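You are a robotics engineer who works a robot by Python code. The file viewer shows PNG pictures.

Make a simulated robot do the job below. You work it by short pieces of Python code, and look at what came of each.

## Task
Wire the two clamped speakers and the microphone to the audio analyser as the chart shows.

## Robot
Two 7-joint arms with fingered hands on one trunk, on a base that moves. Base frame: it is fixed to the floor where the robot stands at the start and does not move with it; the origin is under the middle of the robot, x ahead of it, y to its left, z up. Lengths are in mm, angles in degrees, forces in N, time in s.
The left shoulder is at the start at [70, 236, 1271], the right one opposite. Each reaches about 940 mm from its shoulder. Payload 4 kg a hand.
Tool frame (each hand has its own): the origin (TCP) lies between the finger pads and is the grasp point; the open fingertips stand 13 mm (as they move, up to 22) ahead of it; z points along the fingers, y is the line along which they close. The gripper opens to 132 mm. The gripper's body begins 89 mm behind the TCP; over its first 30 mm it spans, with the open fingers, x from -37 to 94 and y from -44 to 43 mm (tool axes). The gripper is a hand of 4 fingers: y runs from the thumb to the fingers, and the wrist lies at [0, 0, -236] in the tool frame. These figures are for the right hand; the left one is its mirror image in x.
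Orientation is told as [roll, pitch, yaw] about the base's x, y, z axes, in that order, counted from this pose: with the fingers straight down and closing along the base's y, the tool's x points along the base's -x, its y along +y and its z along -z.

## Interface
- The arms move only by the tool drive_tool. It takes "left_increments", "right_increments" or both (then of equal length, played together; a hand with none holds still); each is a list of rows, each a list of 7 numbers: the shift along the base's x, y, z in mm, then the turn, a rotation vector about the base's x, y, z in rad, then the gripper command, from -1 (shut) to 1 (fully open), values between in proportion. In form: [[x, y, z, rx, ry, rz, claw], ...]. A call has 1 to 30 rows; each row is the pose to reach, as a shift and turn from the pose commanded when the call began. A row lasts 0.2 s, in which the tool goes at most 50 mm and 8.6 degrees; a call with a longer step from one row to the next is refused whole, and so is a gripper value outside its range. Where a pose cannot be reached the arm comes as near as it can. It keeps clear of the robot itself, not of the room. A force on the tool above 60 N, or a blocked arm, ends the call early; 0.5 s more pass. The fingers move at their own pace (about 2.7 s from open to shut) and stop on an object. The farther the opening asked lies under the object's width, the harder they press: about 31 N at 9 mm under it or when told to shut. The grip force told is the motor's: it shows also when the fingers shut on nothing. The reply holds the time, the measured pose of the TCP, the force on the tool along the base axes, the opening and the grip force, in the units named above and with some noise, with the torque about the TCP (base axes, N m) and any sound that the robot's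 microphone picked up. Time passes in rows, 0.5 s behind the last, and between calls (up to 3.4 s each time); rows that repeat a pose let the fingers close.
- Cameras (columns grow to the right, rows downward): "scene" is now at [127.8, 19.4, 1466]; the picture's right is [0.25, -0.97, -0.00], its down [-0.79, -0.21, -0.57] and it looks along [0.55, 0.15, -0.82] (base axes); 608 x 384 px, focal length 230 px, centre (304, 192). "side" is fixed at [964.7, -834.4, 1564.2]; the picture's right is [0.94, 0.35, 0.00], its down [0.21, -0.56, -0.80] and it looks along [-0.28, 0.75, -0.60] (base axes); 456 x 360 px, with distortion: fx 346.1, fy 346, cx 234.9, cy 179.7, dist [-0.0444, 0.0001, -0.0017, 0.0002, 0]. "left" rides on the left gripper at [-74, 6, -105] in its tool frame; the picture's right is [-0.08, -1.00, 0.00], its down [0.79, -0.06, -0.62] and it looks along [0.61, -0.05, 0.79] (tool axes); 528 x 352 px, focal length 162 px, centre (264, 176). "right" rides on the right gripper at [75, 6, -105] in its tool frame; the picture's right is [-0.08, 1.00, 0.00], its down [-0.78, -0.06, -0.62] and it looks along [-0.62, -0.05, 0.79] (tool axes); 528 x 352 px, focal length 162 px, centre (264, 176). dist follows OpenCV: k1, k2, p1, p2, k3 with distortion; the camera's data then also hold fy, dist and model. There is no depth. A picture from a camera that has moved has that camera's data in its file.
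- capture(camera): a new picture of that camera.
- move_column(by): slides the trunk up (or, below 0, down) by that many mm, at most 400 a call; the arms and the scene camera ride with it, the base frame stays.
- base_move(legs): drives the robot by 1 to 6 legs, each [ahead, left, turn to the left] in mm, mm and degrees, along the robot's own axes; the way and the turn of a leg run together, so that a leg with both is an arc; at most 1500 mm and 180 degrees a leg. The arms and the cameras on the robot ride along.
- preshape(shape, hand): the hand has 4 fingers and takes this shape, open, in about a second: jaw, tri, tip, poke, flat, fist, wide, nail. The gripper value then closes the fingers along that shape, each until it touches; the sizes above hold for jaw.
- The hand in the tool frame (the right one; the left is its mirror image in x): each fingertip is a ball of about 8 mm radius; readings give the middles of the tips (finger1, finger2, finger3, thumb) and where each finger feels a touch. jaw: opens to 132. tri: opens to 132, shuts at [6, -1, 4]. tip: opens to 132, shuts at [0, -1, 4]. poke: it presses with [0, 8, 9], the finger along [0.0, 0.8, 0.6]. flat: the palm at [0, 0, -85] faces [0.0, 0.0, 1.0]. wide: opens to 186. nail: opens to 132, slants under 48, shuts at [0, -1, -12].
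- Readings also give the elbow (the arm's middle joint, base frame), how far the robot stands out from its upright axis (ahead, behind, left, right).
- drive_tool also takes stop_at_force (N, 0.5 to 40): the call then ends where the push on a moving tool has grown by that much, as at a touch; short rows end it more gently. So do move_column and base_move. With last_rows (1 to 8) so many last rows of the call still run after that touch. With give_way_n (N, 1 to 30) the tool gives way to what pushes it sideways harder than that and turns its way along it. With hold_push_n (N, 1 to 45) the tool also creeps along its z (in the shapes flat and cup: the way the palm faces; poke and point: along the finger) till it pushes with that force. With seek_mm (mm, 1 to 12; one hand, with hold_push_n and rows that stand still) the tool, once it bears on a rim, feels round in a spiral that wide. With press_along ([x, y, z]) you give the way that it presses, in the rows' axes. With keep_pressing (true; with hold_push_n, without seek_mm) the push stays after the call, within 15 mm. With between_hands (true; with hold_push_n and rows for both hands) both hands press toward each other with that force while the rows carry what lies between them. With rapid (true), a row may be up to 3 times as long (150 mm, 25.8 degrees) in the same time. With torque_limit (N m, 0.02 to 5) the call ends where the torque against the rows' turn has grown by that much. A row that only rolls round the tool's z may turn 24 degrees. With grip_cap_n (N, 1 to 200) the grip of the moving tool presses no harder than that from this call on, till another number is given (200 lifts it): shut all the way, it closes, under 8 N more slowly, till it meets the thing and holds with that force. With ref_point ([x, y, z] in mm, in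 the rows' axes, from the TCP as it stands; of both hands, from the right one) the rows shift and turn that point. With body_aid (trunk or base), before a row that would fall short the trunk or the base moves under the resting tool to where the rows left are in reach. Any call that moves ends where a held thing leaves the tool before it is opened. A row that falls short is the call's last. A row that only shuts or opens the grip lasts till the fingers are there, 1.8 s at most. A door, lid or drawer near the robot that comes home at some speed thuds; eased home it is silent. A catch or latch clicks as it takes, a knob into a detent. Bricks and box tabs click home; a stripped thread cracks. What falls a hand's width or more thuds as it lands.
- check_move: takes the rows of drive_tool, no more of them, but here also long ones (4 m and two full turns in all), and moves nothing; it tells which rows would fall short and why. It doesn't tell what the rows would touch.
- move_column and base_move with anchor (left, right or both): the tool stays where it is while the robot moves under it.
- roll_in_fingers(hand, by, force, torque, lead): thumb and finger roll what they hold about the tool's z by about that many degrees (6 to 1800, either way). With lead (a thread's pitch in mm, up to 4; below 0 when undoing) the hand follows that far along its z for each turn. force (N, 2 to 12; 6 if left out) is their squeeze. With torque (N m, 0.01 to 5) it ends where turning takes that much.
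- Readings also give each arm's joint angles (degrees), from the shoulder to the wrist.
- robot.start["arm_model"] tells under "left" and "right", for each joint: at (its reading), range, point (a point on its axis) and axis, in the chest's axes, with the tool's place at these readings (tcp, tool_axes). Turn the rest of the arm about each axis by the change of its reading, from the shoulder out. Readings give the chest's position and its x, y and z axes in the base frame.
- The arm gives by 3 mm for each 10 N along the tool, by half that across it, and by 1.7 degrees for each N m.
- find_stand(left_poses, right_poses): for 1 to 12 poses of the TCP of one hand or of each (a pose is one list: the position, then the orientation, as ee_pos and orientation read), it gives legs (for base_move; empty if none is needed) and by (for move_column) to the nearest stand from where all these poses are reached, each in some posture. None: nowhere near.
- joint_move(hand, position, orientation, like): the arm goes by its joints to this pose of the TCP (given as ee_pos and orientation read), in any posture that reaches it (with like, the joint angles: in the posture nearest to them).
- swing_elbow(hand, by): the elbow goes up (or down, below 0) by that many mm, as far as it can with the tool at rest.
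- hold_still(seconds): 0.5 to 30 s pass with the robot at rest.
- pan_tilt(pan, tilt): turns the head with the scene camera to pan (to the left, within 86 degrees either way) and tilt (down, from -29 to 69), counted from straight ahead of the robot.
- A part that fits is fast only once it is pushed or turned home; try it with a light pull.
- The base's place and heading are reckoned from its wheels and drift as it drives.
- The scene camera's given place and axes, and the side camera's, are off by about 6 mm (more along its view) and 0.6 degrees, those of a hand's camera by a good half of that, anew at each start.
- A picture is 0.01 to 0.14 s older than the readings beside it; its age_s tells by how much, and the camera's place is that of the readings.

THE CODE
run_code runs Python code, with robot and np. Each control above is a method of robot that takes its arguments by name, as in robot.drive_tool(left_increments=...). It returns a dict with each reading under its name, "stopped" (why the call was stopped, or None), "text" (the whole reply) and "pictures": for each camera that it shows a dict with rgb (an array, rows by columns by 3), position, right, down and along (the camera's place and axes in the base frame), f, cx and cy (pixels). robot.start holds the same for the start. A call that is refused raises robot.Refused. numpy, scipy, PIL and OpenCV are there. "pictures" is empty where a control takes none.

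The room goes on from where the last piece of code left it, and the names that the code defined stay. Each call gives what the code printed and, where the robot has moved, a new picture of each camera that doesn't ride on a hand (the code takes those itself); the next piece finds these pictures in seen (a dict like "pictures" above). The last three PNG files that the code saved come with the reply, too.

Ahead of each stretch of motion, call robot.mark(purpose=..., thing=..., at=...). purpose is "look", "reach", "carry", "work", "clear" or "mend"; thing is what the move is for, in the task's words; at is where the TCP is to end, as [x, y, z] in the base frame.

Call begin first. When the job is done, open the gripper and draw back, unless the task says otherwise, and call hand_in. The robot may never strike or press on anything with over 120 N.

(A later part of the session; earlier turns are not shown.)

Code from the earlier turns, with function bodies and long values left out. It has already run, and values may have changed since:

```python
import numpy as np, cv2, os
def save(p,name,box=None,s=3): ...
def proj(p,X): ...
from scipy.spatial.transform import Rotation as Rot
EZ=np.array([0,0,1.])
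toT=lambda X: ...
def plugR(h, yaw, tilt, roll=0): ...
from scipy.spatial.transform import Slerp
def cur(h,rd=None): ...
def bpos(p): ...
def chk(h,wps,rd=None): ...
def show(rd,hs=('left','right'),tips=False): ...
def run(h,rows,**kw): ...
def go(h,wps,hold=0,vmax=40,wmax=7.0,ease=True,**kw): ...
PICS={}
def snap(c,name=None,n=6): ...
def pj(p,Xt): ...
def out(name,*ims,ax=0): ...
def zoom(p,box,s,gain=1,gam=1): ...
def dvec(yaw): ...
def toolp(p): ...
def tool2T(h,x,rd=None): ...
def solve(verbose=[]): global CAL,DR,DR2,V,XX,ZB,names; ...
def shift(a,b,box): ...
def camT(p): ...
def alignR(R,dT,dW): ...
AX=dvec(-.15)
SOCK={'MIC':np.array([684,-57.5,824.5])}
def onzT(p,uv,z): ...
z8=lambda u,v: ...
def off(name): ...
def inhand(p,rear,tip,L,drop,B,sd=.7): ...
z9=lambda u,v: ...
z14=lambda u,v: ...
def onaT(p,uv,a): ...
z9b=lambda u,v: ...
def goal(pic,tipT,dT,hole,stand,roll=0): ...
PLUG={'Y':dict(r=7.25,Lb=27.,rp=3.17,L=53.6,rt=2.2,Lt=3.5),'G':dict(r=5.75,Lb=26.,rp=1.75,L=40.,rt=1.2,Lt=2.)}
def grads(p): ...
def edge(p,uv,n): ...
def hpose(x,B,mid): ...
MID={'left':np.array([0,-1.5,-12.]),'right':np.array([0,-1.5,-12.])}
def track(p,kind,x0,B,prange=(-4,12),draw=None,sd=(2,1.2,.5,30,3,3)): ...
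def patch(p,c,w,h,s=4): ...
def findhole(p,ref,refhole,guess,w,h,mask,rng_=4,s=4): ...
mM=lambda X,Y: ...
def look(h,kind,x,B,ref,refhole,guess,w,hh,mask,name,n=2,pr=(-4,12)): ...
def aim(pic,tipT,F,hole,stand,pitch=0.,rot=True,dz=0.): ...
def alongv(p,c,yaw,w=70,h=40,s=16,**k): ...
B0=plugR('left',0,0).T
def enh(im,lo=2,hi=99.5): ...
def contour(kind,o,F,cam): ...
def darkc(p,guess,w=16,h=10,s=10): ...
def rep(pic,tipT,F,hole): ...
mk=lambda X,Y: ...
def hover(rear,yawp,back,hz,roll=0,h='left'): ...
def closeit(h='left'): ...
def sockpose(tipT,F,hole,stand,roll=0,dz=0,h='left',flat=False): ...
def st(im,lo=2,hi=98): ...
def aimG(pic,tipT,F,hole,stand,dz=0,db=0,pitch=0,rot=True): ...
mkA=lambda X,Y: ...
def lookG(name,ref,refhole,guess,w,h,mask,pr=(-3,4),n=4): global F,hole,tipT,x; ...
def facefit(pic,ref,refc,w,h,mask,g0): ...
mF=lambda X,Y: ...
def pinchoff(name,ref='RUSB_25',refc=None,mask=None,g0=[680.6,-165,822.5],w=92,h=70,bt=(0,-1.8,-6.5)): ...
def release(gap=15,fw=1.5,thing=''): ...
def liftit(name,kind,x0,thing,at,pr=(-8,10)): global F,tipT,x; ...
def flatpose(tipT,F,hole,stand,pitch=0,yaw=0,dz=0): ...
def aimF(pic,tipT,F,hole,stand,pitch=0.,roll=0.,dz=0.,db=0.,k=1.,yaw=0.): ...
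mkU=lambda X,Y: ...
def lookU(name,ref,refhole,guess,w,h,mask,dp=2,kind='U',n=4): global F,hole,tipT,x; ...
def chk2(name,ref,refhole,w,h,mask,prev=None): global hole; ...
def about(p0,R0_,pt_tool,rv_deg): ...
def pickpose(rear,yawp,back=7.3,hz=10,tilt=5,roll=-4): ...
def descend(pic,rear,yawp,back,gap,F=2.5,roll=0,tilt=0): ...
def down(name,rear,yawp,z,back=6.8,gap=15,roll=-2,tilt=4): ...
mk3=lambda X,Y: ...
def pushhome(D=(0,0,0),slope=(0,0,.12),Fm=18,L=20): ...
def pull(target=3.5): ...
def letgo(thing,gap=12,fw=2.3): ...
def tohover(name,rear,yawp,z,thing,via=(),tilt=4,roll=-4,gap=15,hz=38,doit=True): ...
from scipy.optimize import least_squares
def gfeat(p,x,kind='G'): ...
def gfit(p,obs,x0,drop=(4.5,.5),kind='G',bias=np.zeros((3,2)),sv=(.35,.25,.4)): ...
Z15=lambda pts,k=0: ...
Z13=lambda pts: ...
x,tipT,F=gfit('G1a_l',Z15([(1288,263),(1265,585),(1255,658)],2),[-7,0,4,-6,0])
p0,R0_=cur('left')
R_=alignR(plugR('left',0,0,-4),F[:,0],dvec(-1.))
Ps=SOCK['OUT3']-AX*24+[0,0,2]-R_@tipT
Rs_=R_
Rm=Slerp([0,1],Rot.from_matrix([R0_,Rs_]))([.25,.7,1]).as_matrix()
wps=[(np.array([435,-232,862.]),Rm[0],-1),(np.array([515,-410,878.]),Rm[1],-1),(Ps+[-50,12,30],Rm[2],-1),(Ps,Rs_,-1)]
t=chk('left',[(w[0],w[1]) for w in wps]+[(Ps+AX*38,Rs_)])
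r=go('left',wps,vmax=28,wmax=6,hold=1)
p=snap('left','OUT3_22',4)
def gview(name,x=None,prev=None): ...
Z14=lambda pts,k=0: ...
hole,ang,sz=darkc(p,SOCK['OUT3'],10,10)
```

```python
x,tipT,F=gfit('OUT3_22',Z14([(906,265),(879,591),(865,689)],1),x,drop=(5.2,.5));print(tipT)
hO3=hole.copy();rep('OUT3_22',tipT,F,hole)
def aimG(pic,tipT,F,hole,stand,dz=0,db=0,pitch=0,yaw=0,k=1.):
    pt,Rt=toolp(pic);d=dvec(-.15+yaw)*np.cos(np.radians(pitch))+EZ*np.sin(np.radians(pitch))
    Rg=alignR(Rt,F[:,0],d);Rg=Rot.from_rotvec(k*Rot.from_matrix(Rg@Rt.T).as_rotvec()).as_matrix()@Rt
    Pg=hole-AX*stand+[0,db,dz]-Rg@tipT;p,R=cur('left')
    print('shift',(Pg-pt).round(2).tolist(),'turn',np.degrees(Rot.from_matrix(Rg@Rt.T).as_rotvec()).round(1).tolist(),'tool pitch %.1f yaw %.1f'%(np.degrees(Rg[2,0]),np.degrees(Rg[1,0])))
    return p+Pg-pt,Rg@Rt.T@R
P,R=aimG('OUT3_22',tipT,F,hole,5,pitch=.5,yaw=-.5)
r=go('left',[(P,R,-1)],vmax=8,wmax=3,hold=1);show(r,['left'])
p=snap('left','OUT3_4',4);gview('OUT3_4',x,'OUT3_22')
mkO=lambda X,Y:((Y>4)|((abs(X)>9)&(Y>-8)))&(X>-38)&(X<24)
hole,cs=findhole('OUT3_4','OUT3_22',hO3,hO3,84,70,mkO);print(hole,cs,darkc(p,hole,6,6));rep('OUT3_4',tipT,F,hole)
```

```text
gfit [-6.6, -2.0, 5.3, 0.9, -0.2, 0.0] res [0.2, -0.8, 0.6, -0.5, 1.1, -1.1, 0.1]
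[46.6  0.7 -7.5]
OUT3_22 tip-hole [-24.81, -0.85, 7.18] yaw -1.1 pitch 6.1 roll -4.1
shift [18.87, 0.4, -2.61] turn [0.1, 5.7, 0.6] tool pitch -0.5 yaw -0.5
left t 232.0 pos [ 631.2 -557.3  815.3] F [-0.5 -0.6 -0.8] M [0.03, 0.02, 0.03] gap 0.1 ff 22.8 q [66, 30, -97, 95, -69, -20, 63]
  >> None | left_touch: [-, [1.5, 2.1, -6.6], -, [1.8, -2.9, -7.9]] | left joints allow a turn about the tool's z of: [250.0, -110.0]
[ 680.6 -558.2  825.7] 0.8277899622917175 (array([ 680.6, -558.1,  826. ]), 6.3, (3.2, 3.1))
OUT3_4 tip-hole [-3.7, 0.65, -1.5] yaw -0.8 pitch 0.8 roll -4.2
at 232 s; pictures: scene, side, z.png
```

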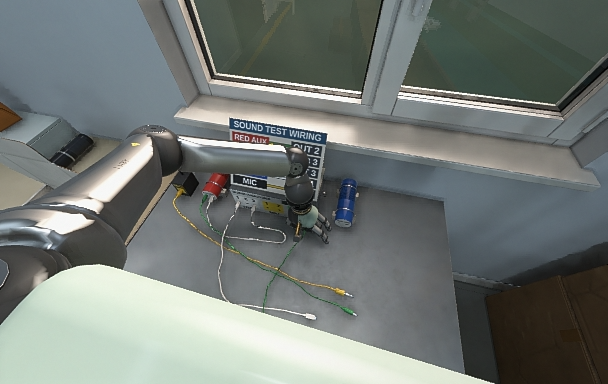

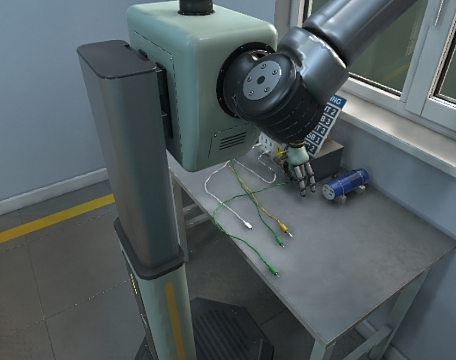

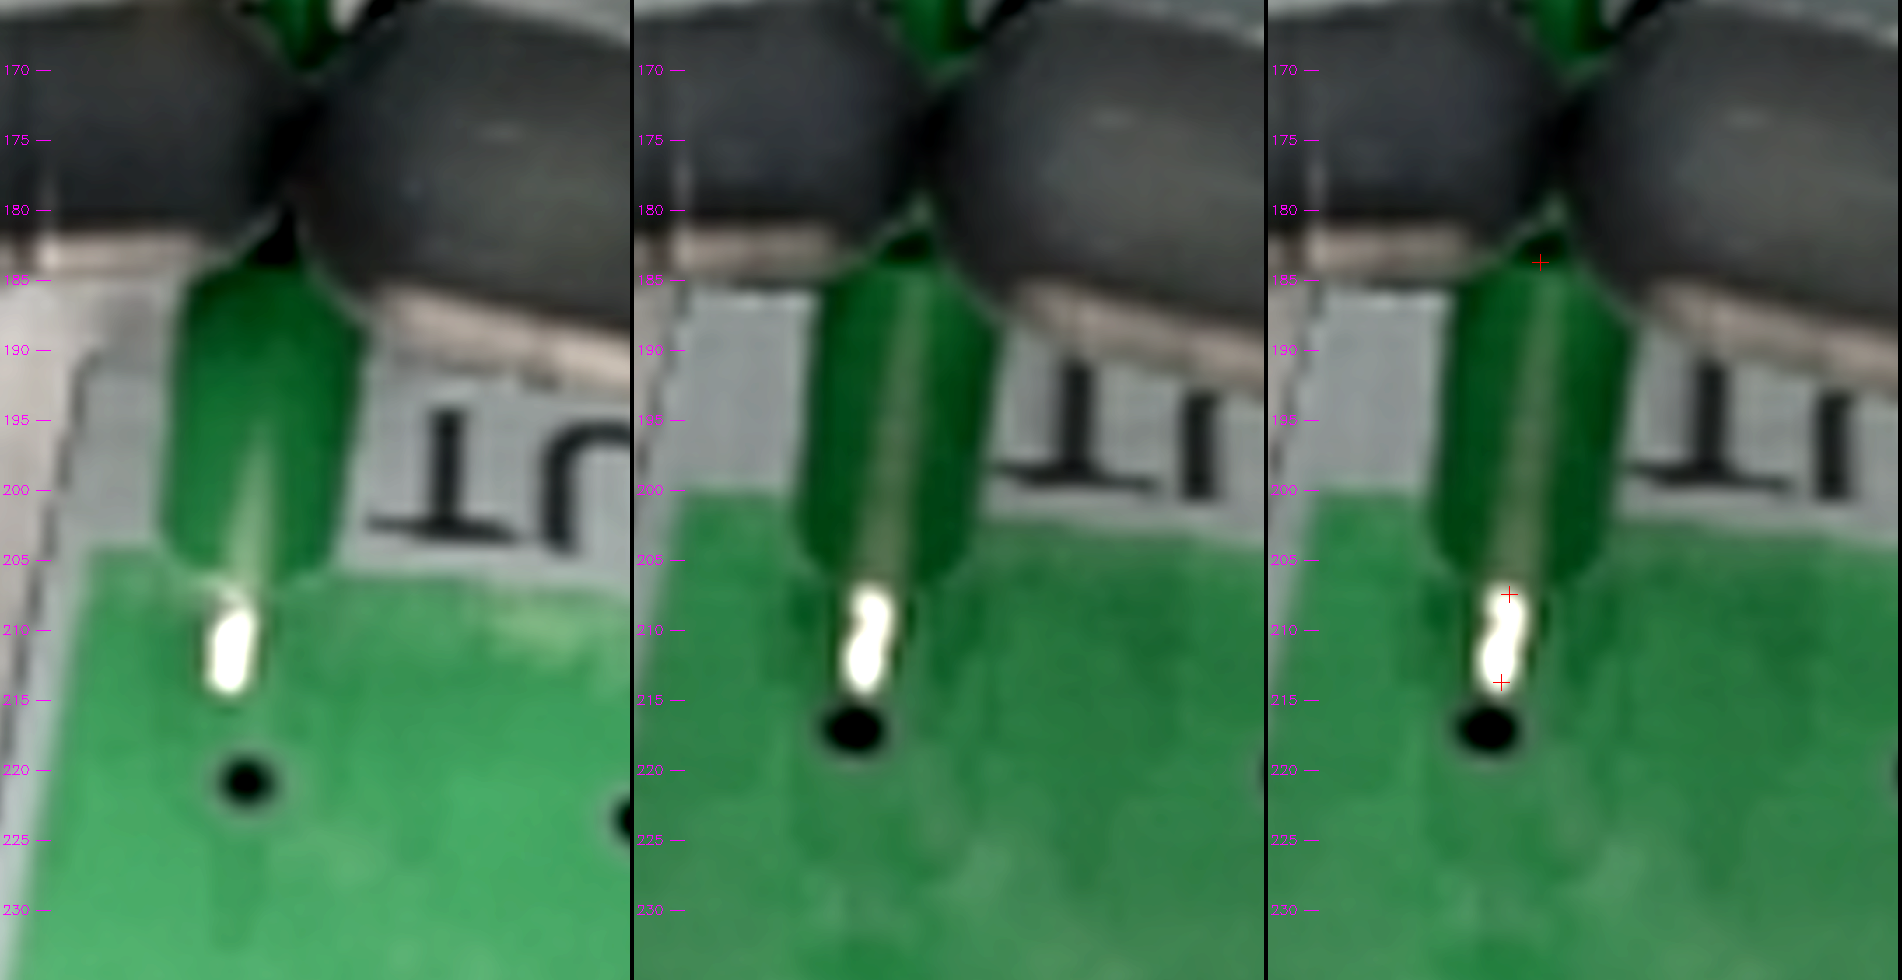

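```python
p0,R0_=cur('left')
robot.mark(purpose='work',thing='green plug into analyser OUT 3',at=bpos(p0+AX*18))
rows=[(p0+np.array([0,-.7,.8])+AX*s,R0_,-1) for s in (1.2,2.5,3.7,5,6.2,7.5,9,11,13,15)]
r=run('left',rows,stop_at_force=2.5);show(r,['left'])
def gchk(name,ref,refhole,mask,prev,w=84,h=70,bt=None):
    global hole
    p=snap('left',name,3);hole,cs=findhole(name,ref,refhole,refhole,w,h,mask);pt,Rt=toolp(p)
    o,F_=hpose(x,B0,MID['left']);b=pt+Rt@(o+x[0]*F_[:,0])
    print(hole,round(cs,2),'pinch-hole',(b-hole).round(1).tolist());rep(name,tipT,F,hole);gview(name,x,prev)
gchk('OUT3_1','OUT3_22',hO3,mkO,'OUT3_4')
```

```text
left t 234.3 pos [ 640.6 -558.8  815.7] F [ 0.9  1.2 -1.5] M [-0.03, 0.07, 0.02] gap 0.1 ff 21.3 q [67, 29, -97, 94, -69, -19, 62]
  >> stopped in row 9 (left hand): the force on the tool changed by as much as was asked; the commanded pose now lies on the row's line, as far along as the tool got | left_touch: [-, [2.1, 2.1, -5.5], -, [1.9, -3.1, -7.3]] | left joints allow a turn about the tool's z of: [250.0, -120.0] | stopped in row 9 (left hand): the force on the tool changed by as much as was asked; the commanded pose now lies on the row's line, as far along as the tool got
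[ 680.6 -558.5  825.6] 0.82 pinch-hole [-41.7, 0.6, -1.2]
OUT3_1 tip-hole [4.9, -0.13, -0.61] yaw -0.7 pitch 0.7 roll -4.3
at 234 s; pictures: scene, side, z.png
```

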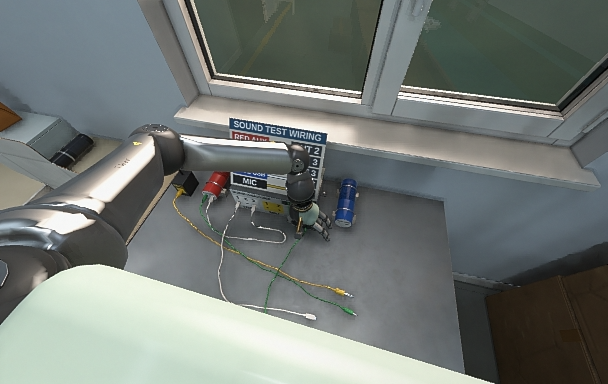

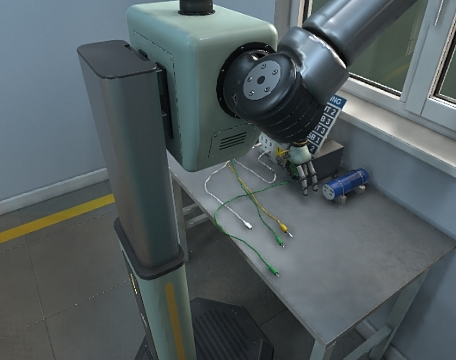

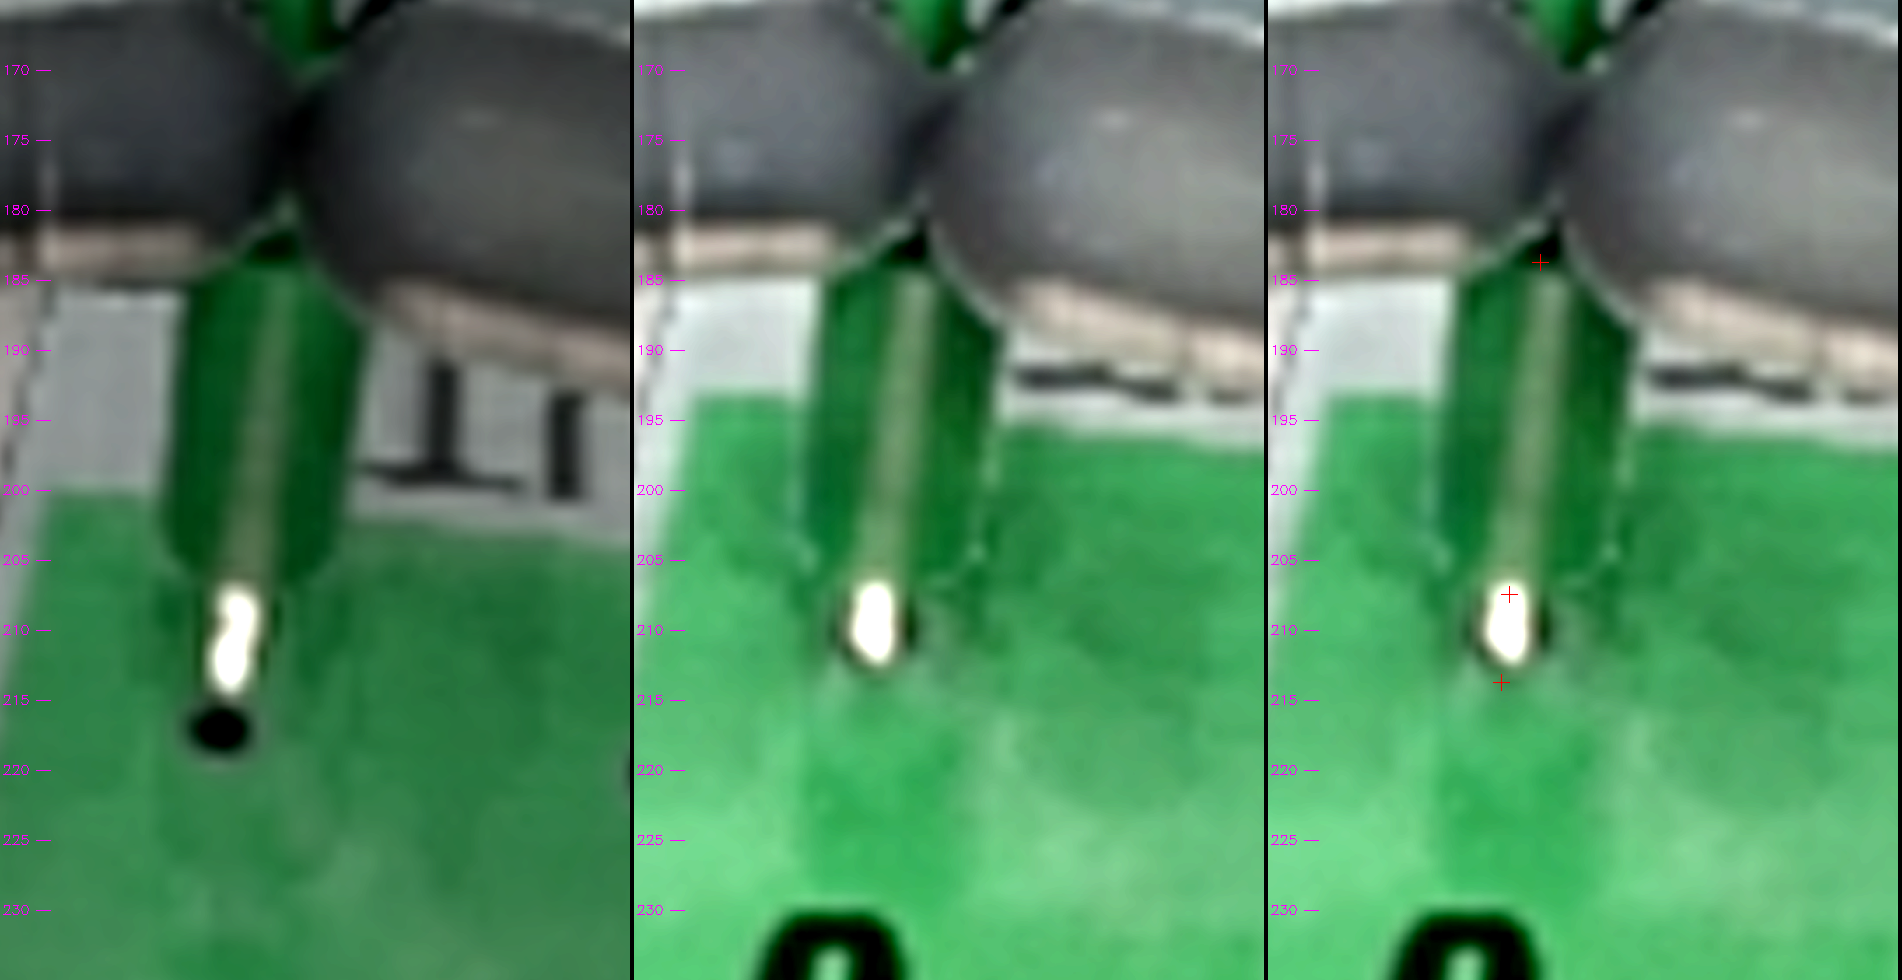

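```python
r=pushhome(D=(0,-.2,.6),slope=(0,0,.13),L=24)
gchk('OUT3_h','OUT3_22',hO3,mkO,'OUT3_1')
if 'snap' in r['text']:
    r=pull(3);gchk('OUT3_p','OUT3_22',hO3,mkO,'OUT3_h')
```

```text
left t 236.9 pos [ 650.8 -561.1  817.2] F [4.4 1.  0.2] M [-0.0, 0.1, -0.01] gap 0.1 ff 22.4 q [67, 28, -96, 92, -69, -18, 60]
  >> stopped in row 10 (left hand): the force on the tool changed by as much as was asked; the commanded pose now lies on the row's line, as far along as the tool got | left_touch: [-, [1.7, 2.1, -6.1], -, [3.2, -3.8, -6.5]] | left joints allow a turn about the tool's z of: [250.0, -120.0] | heard: snap | stopped in row 10 (left hand): the force on the tool changed by as much as was asked; the commanded pose now lies on the row's line, as far along as the tool got
[ 680.6 -559.1  826.1] 0.75 pinch-hole [-32.7, -0.5, 0.0]
OUT3_h tip-hole [13.98, -1.39, 0.44] yaw -0.9 pitch 0.5 roll -4.2
left t 237.4 pos [ 650.8 -561.   817.2] F [ 4.1 -1.1  0.8] M [-0.01, 0.06, 0.0] gap 0.1 ff 21.9 q [67, 28, -96, 91, -69, -18, 60]
  >> None | left_touch: [-, [1.6, 2.2, -6.4], -, [3.4, -3.7, -6.4]] | left joints allow a turn about the tool's z of: [250.0, -120.0]
[ 680.6 -559.   825.9] 0.76 pinch-hole [-32.7, -0.4, 0.2]
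OUT3_p tip-hole [13.9, -1.3, 0.56] yaw -0.9 pitch 0.5 roll -4.3
at 237 s; pictures: scene, side, z.png
```

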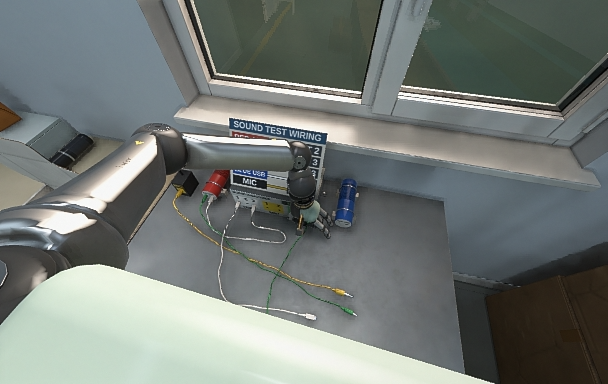

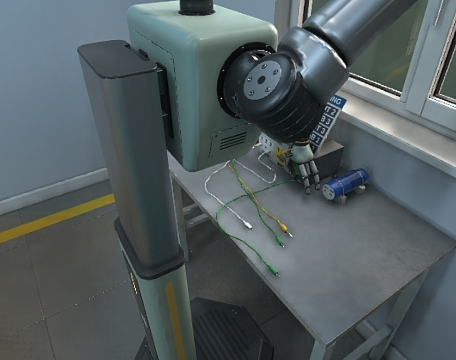

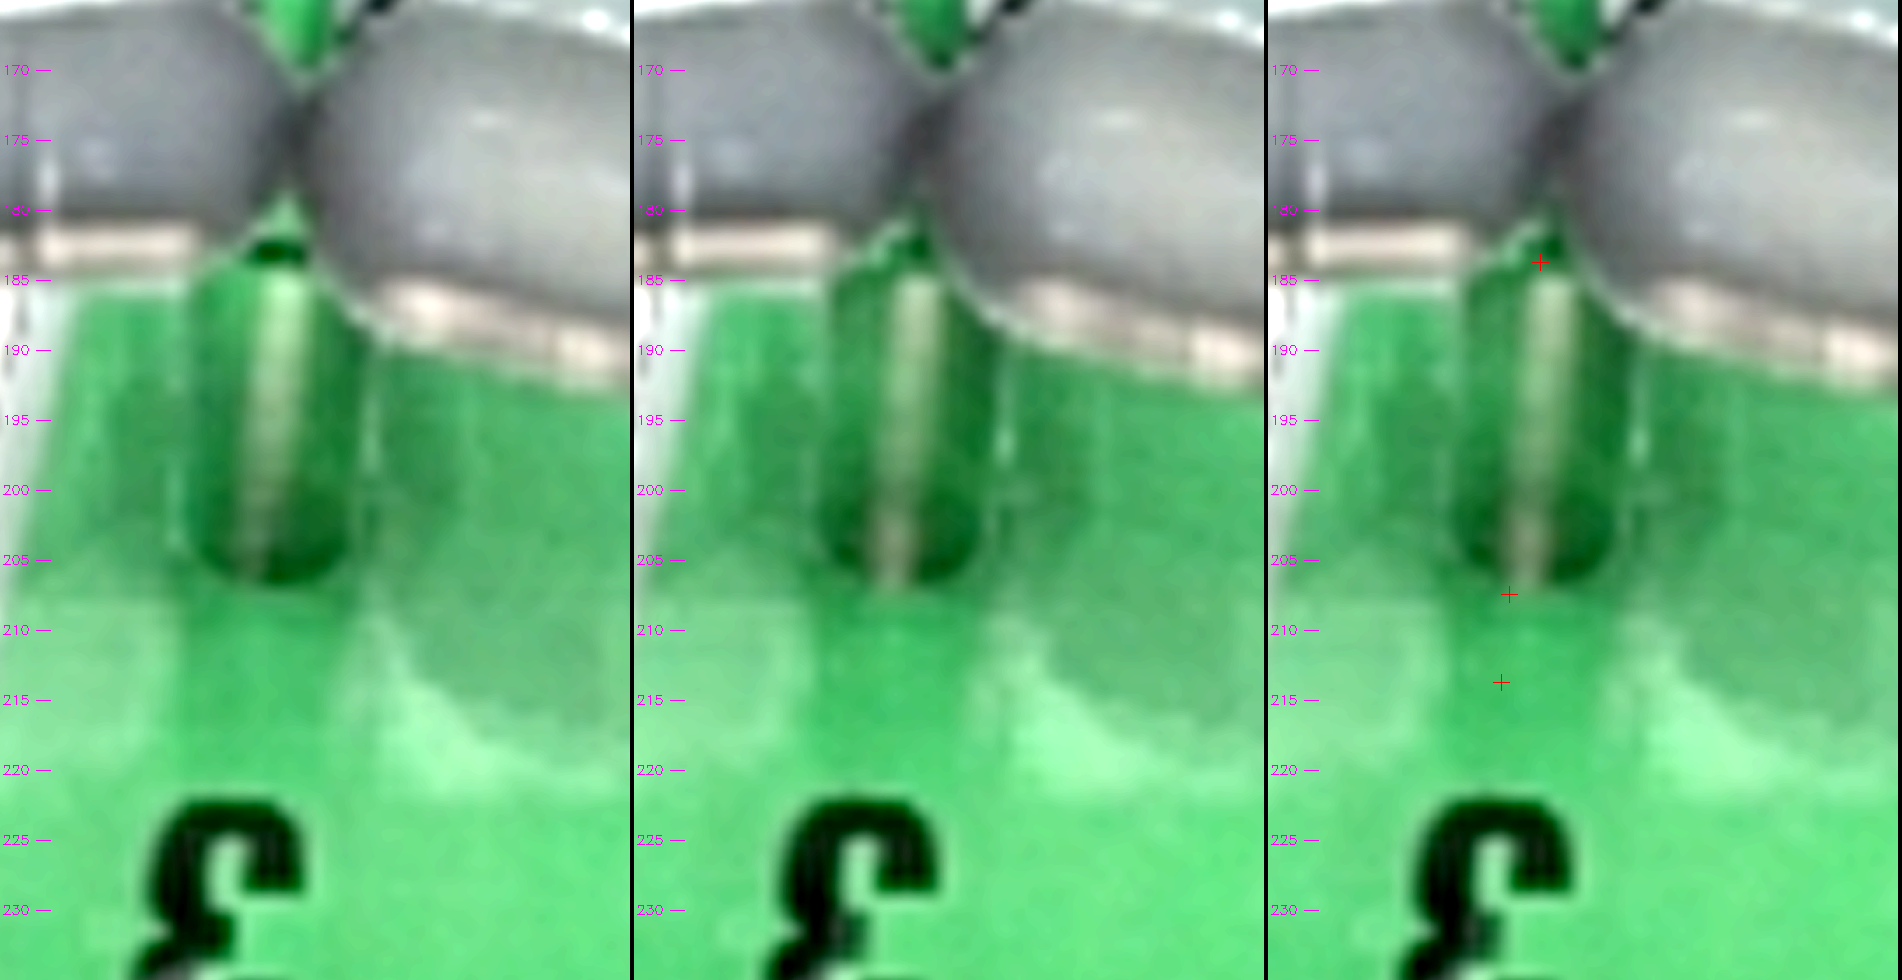

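```python
def onx(p,uv,xp):
    c=camT(PICS[p]);d=c['along']+c['right']*(uv[0]-c['cx'])/c['f']+c['down']*(uv[1]-c['cy'])/c['f'];t=(xp-c['position'][0])/d[0];return (c['position']+t*d).round(1).tolist()
out('z.png',enh(zoom(PICS['G1a_h'],(150,140,400,240),7.5,gam=.5)),enh(zoom(PICS['OUT3_22'],(150,140,400,240),7.5,gam=.5)))
for n,pts in(('G1a_h',{'thIP':(315,176),'thMP':(364,208),'fDIP':(206,167.5),'fPIP':(158,194)}),('OUT3_22',{'thIP':(304,172),'thMP':(352,200),'fDIP':(220,165),'fPIP':(172,192)})):
    for k,uv in pts.items(): print(n,k,[onx(n,uv,xp) for xp in(-9,-11)])
```

```text
G1a_h thIP [[-9.0, -35.2, -19.3], [-11.0, -34.0, -22.0]]
G1a_h thMP [[-9.0, -55.7, -45.4], [-11.0, -53.8, -47.3]]
G1a_h fDIP [[-9.0, 36.4, -17.8], [-11.0, 35.3, -20.5]]
G1a_h fPIP [[-9.0, 53.7, -43.6], [-11.0, 52.1, -45.5]]
OUT3_22 thIP [[-9.0, -28.5, -15.6], [-11.0, -27.5, -18.4]]
OUT3_22 thMP [[-9.0, -51.5, -39.8], [-11.0, -49.7, -41.8]]
OUT3_22 fDIP [[-9.0, 28.2, -14.0], [-11.0, 27.4, -16.8]]
OUT3_22 fPIP [[-9.0, 47.5, -41.6], [-11.0, 46.2, -43.5]]
at 237 s; pictures: z.png
```

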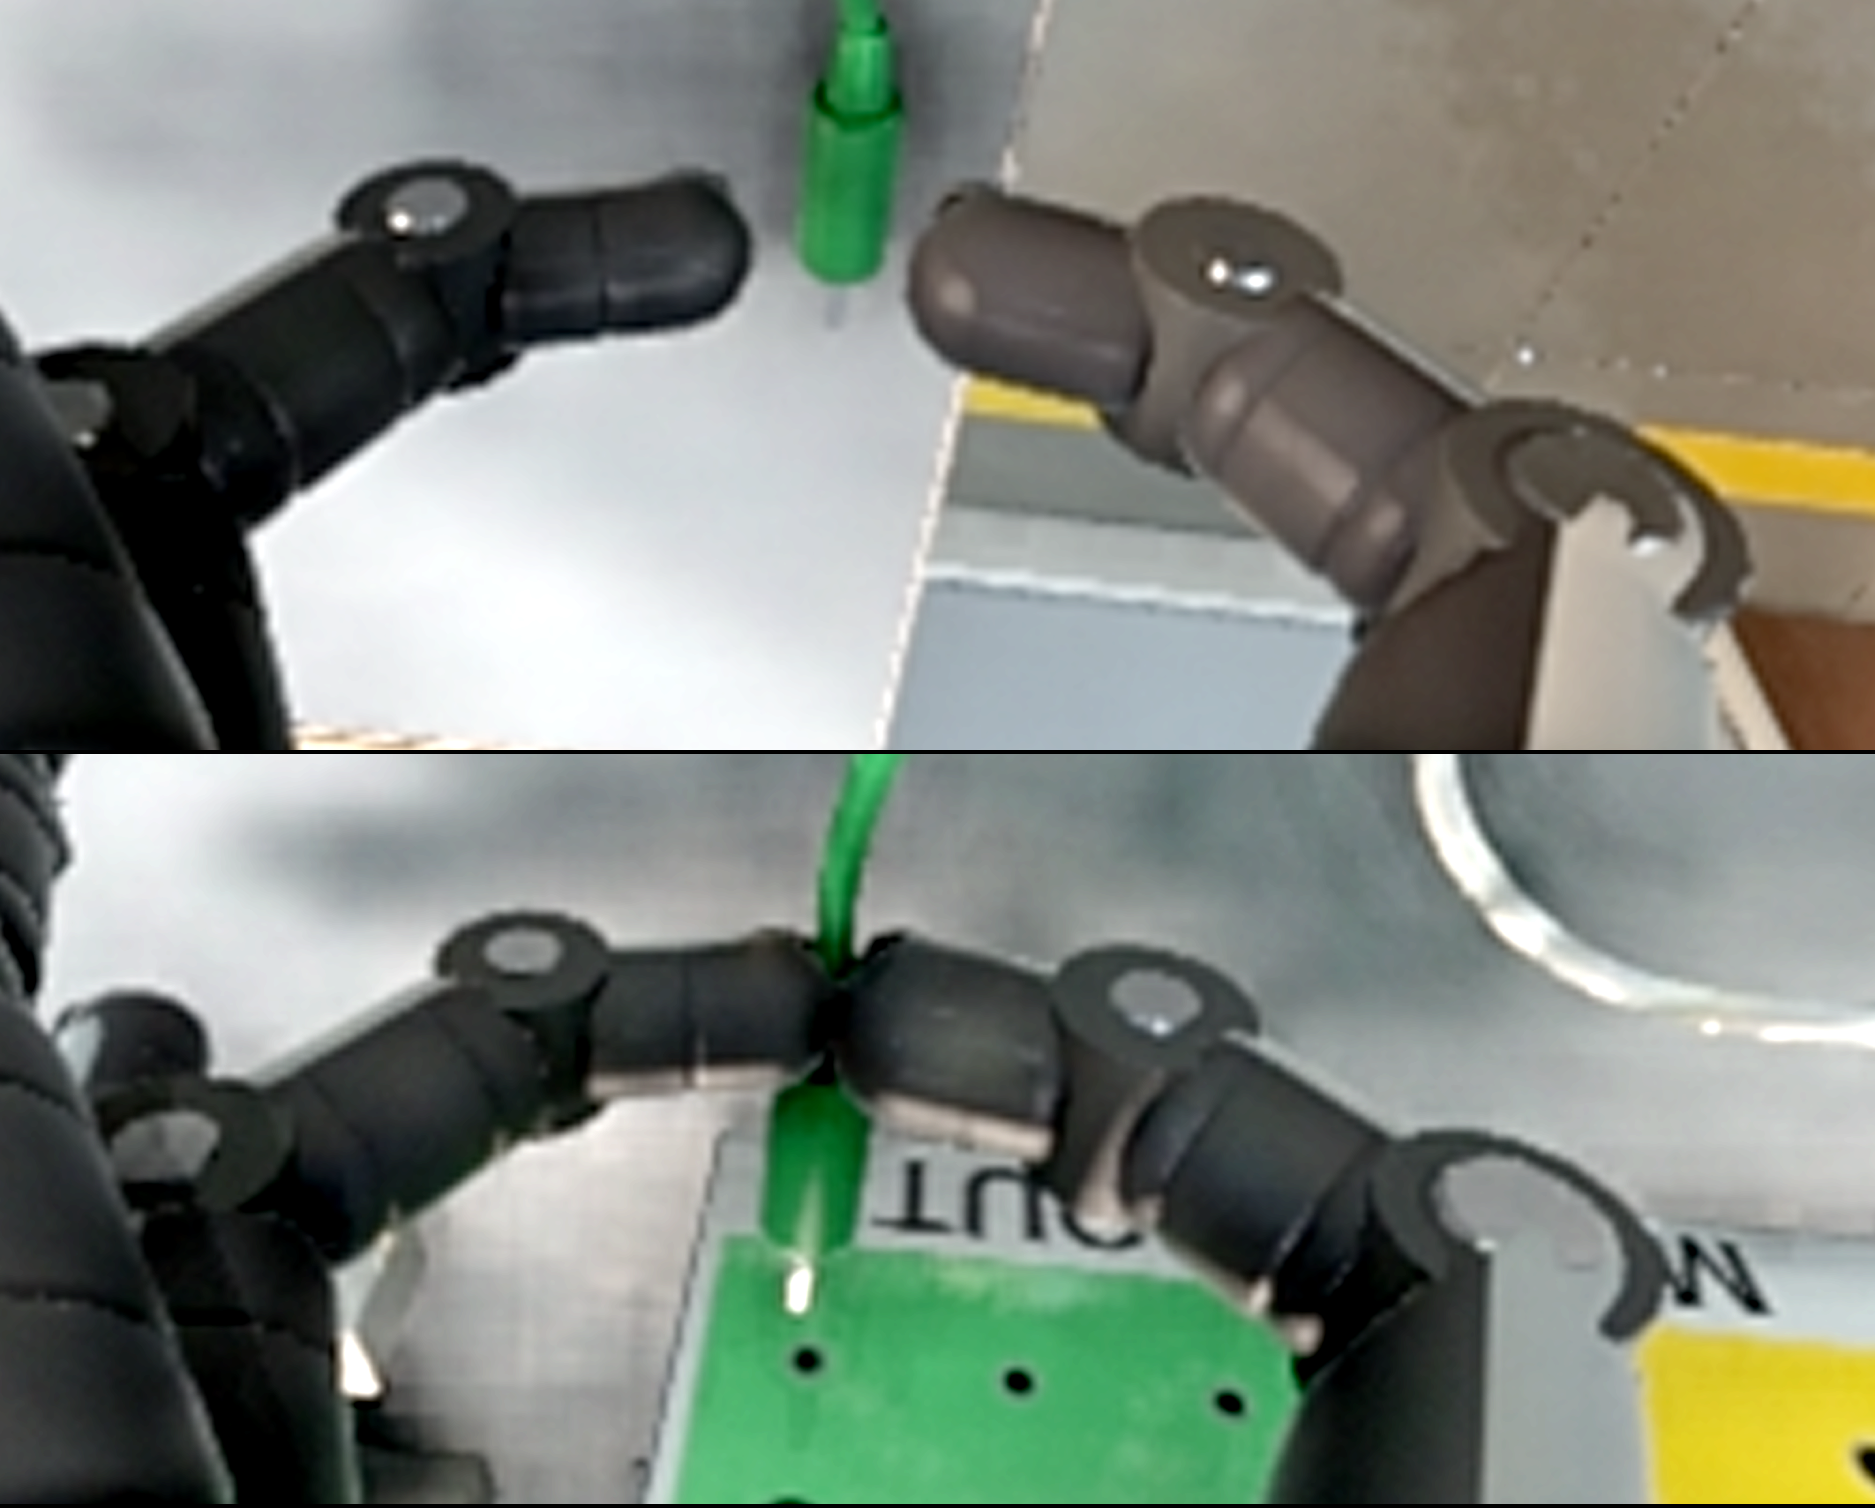

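```python
if letgo('green plug in OUT 3',gap=13,fw=1.2):
    tohover('Yb',[469,-693],-96,787.6,'yellow cable, right plug',tilt=5,roll=-3,gap=16,hz=42)
```

```text
left t 238.3 pos [ 647.5 -558.2  816.6] F [-0.   0.2  0.9] M [-0.03, -0.02, 0.02] gap 12.7 ff 0.0 q [67, 28, -96, 91, -69, -18, 60]
  tips [[-22.0, 99.4, -10.0], [0.4, 15.3, -11.2], [22.9, 98.7, -8.7], [0.7, -16.0, -12.7]]
  >> None | left joints allow a turn about the tool's z of: [250.0, -120.0]
every row is in reach
left t 242.4 pos [ 468.7 -685.6  812.6] F [0.1 0.1 0.4] M [0.02, -0.02, 0.0] gap 15.8 ff 0.1 q [70, 9, -112, 107, -65, -24, 1]
  tips [[-23.0, 102.6, -11.9], [-0.2, 15.8, -10.9], [22.8, 103.2, -11.6], [0.5, -17.7, -12.8]]
  >> None | left joints allow a turn about the tool's z of: [190.0, -180.0]
elbow [ 568.2 -402.6 1214.8]
at 242 s; pictures: scene, side, z.png, l.png
```

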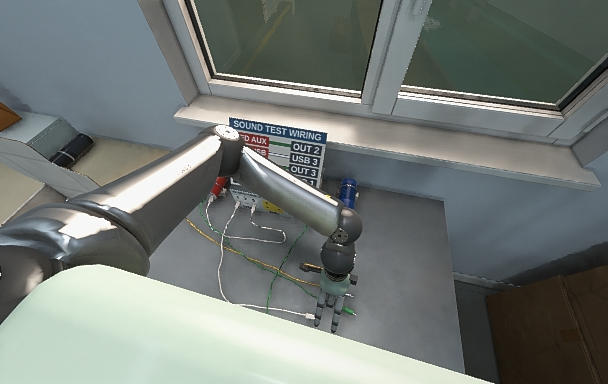

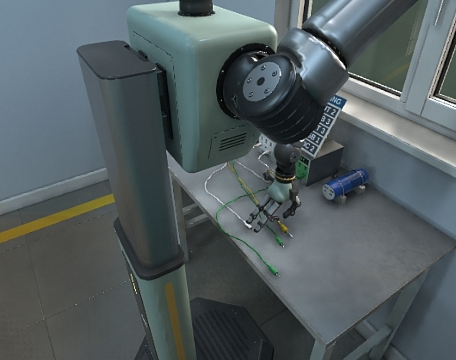

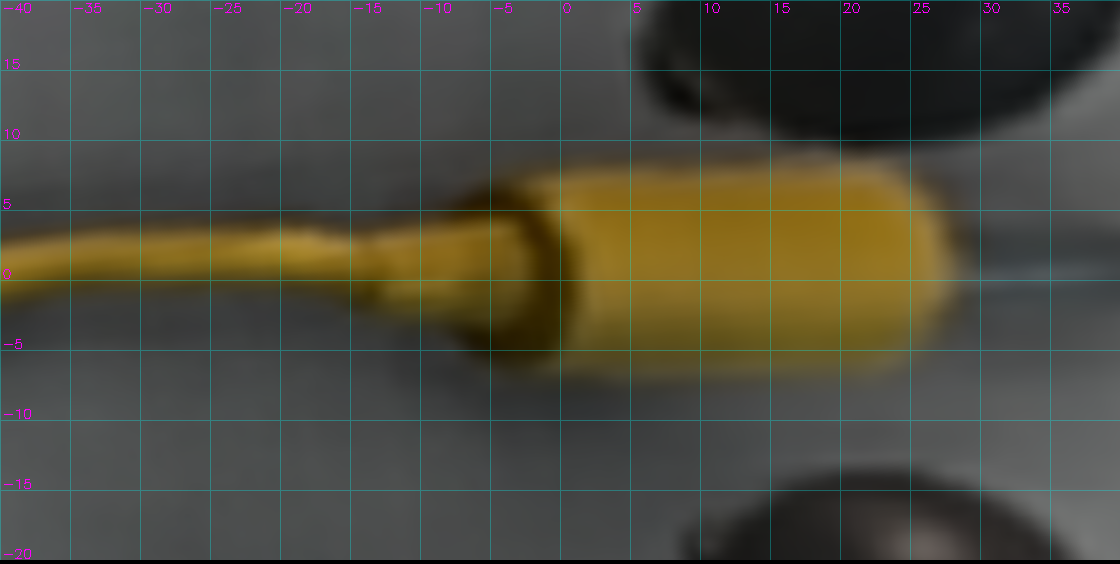

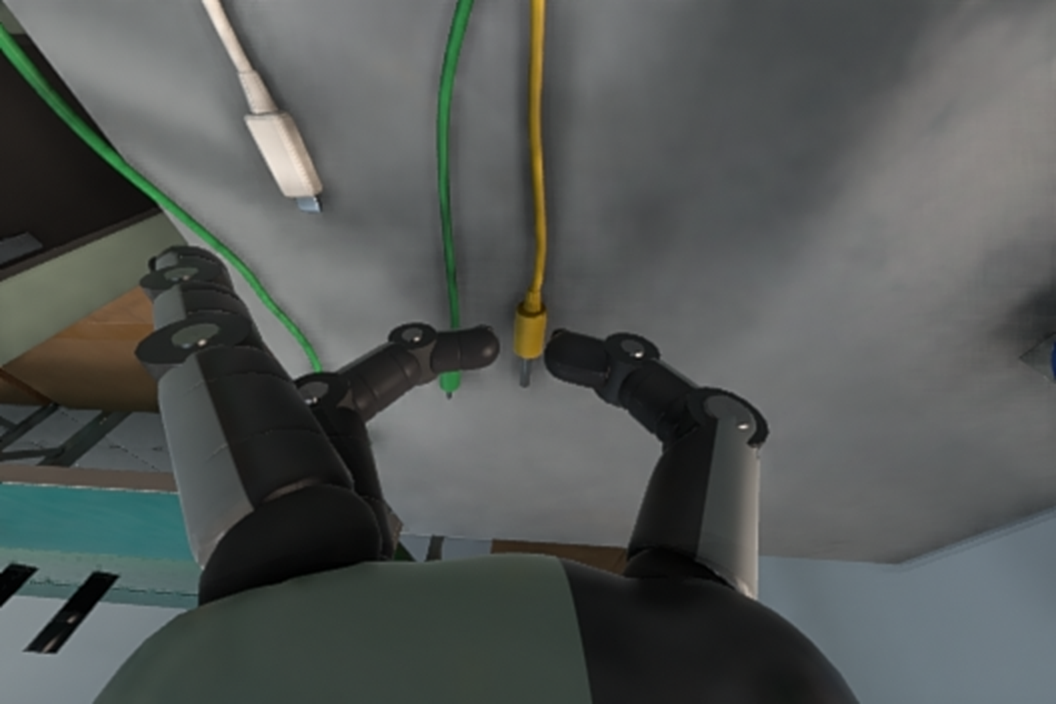

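```python
down('Yb',[469.9,-689.],-95.2,787.6,back=7.0,gap=16,roll=-3,tilt=5)
```

```text
left t 245.1 pos [ 468.9 -685.1  778.4] F [-1.   0.3  0.9] M [-0.0, -0.03, -0.01] gap 16.7 ff 0.0 q [66, 8, -114, 102, -62, -26, -3]
  tips [[-23.0, 102.6, -11.9], [-0.2, 15.8, -10.9], [22.8, 103.2, -11.6], [0.8, -18.1, -13.0]]
  >> stopped in row 5 (left hand): the force on the tool changed by as much as was asked; the commanded pose now lies on the row's line, as far along as the tool got | left_touch: [-, -, -, [-1.8, -17.3, -3.1]] | left joints allow a turn about the tool's z of: [190.0, -180.0] | stopped in row 5 (left hand): the force on the tool changed by as much as was asked; the commanded pose now lies on the row's line, as far along as the tool got
pinch along -6.4 side -1.4 height 9.9
at 245 s; pictures: scene, side, z.png
```

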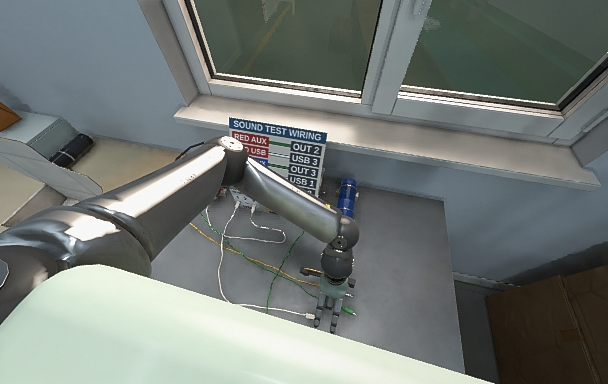

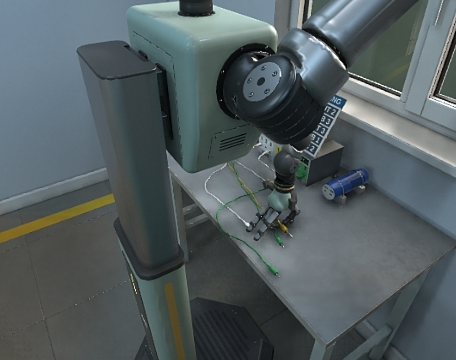

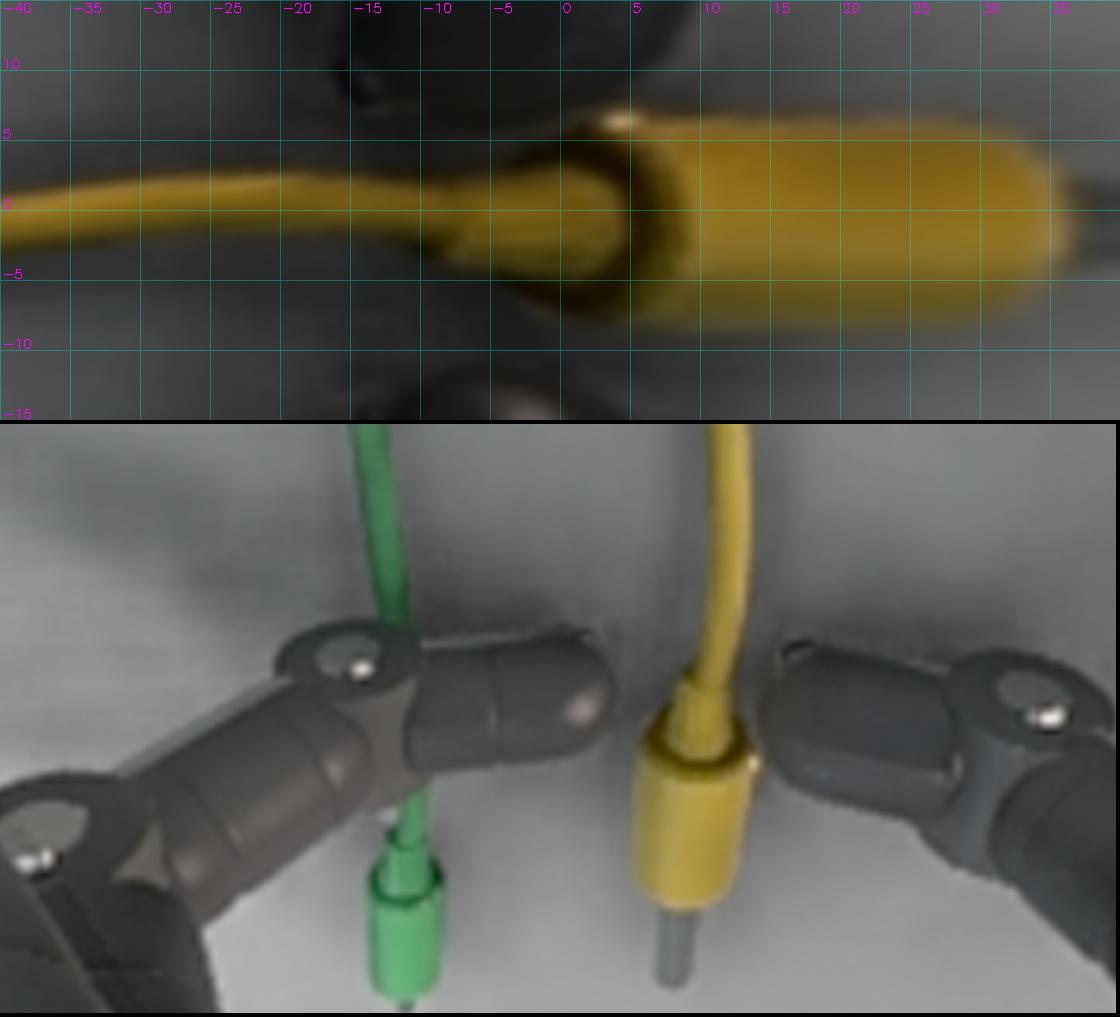

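```python
r=closeit()
p=snap('left','Yb_c',3)
if r['left_finger_force']>3:
    liftit('Yb_l','Y',[-7.5,0,3,0,0,0],'yellow plug to analyser MIC 2',[595,-450,818])
out('z2.png',*[enh(zoom(PICS[n],(240,165,285,235),14,gam=.7)) for n in('Yb_0','Yb_c','Yb_l')],ax=1)
```

```text
left t 247.4 pos [ 467.7 -685.4  777.7] F [-3.2  0.9  4.1] M [0.03, 0.42, -0.03] gap 2.3 ff 7.7 q [66, 8, -114, 102, -62, -24, -3]
  tips [[-23.1, 92.1, -3.6], [0.0, 7.8, -11.2], [22.7, 87.7, -1.7], [0.5, -11.9, -13.2]]
  >> None | left_mean force: [-1.49, -0.84, 4.85] | left_touch: [[-24.7, 92.9, 1.9], [1.2, 2.0, -11.4], [23.1, 86.9, 5.6], [1.0, -4.0, -11.2]] | right_mean force: [0.02, 0.22, -0.1] | left joints allow a turn about the tool's z of: [190.0, -180.0]
left t 248.2 pos [ 467.4 -685.5  777.8] F [-2.8  1.2  5.7] M [0.05, 0.48, 0.0] gap 1.4 ff 15.3 q [66, 8, -114, 102, -62, -24, -3]
  tips [[-23.1, 91.7, -3.8], [-0.3, 7.7, -11.4], [22.0, 85.9, -1.7], [0.9, -11.2, -12.7]]
  >> None | left_mean force: [-2.46, -2.23, 4.82] | left_touch: [[-24.2, 91.0, 1.6], [0.6, 2.6, -10.8], [23.0, 85.8, 6.0], [0.8, -3.2, -11.1]] | right_mean force: [-0.33, -0.17, -0.07] | left joints allow a turn about the tool's z of: [190.0, -180.0]
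left t 250.1 pos [ 468.8 -683.7  823.4] F [-0.2  0.2 -1. ] M [0.0, 0.0, 0.0] gap 0.1 ff 10.0 q [70, 9, -111, 108, -68, -24, 3]
  tips [[-21.9, 77.5, 4.7], [-0.3, 7.7, -11.4], [22.7, 77.2, 4.2], [0.9, -11.2, -12.7]]
  >> None | left_touch: [-, [1.6, 1.8, -9.9], -, [0.7, -3.3, -10.3]] | left joints allow a turn about the tool's z of: [190.0, -170.0]
[-7.8 -0.4  3.1 -8.9  0.3  1. ] 6.024123507206314 [60.4 -1.4  0.6]
at 250 s; pictures: scene, side, z.png, z2.png
```

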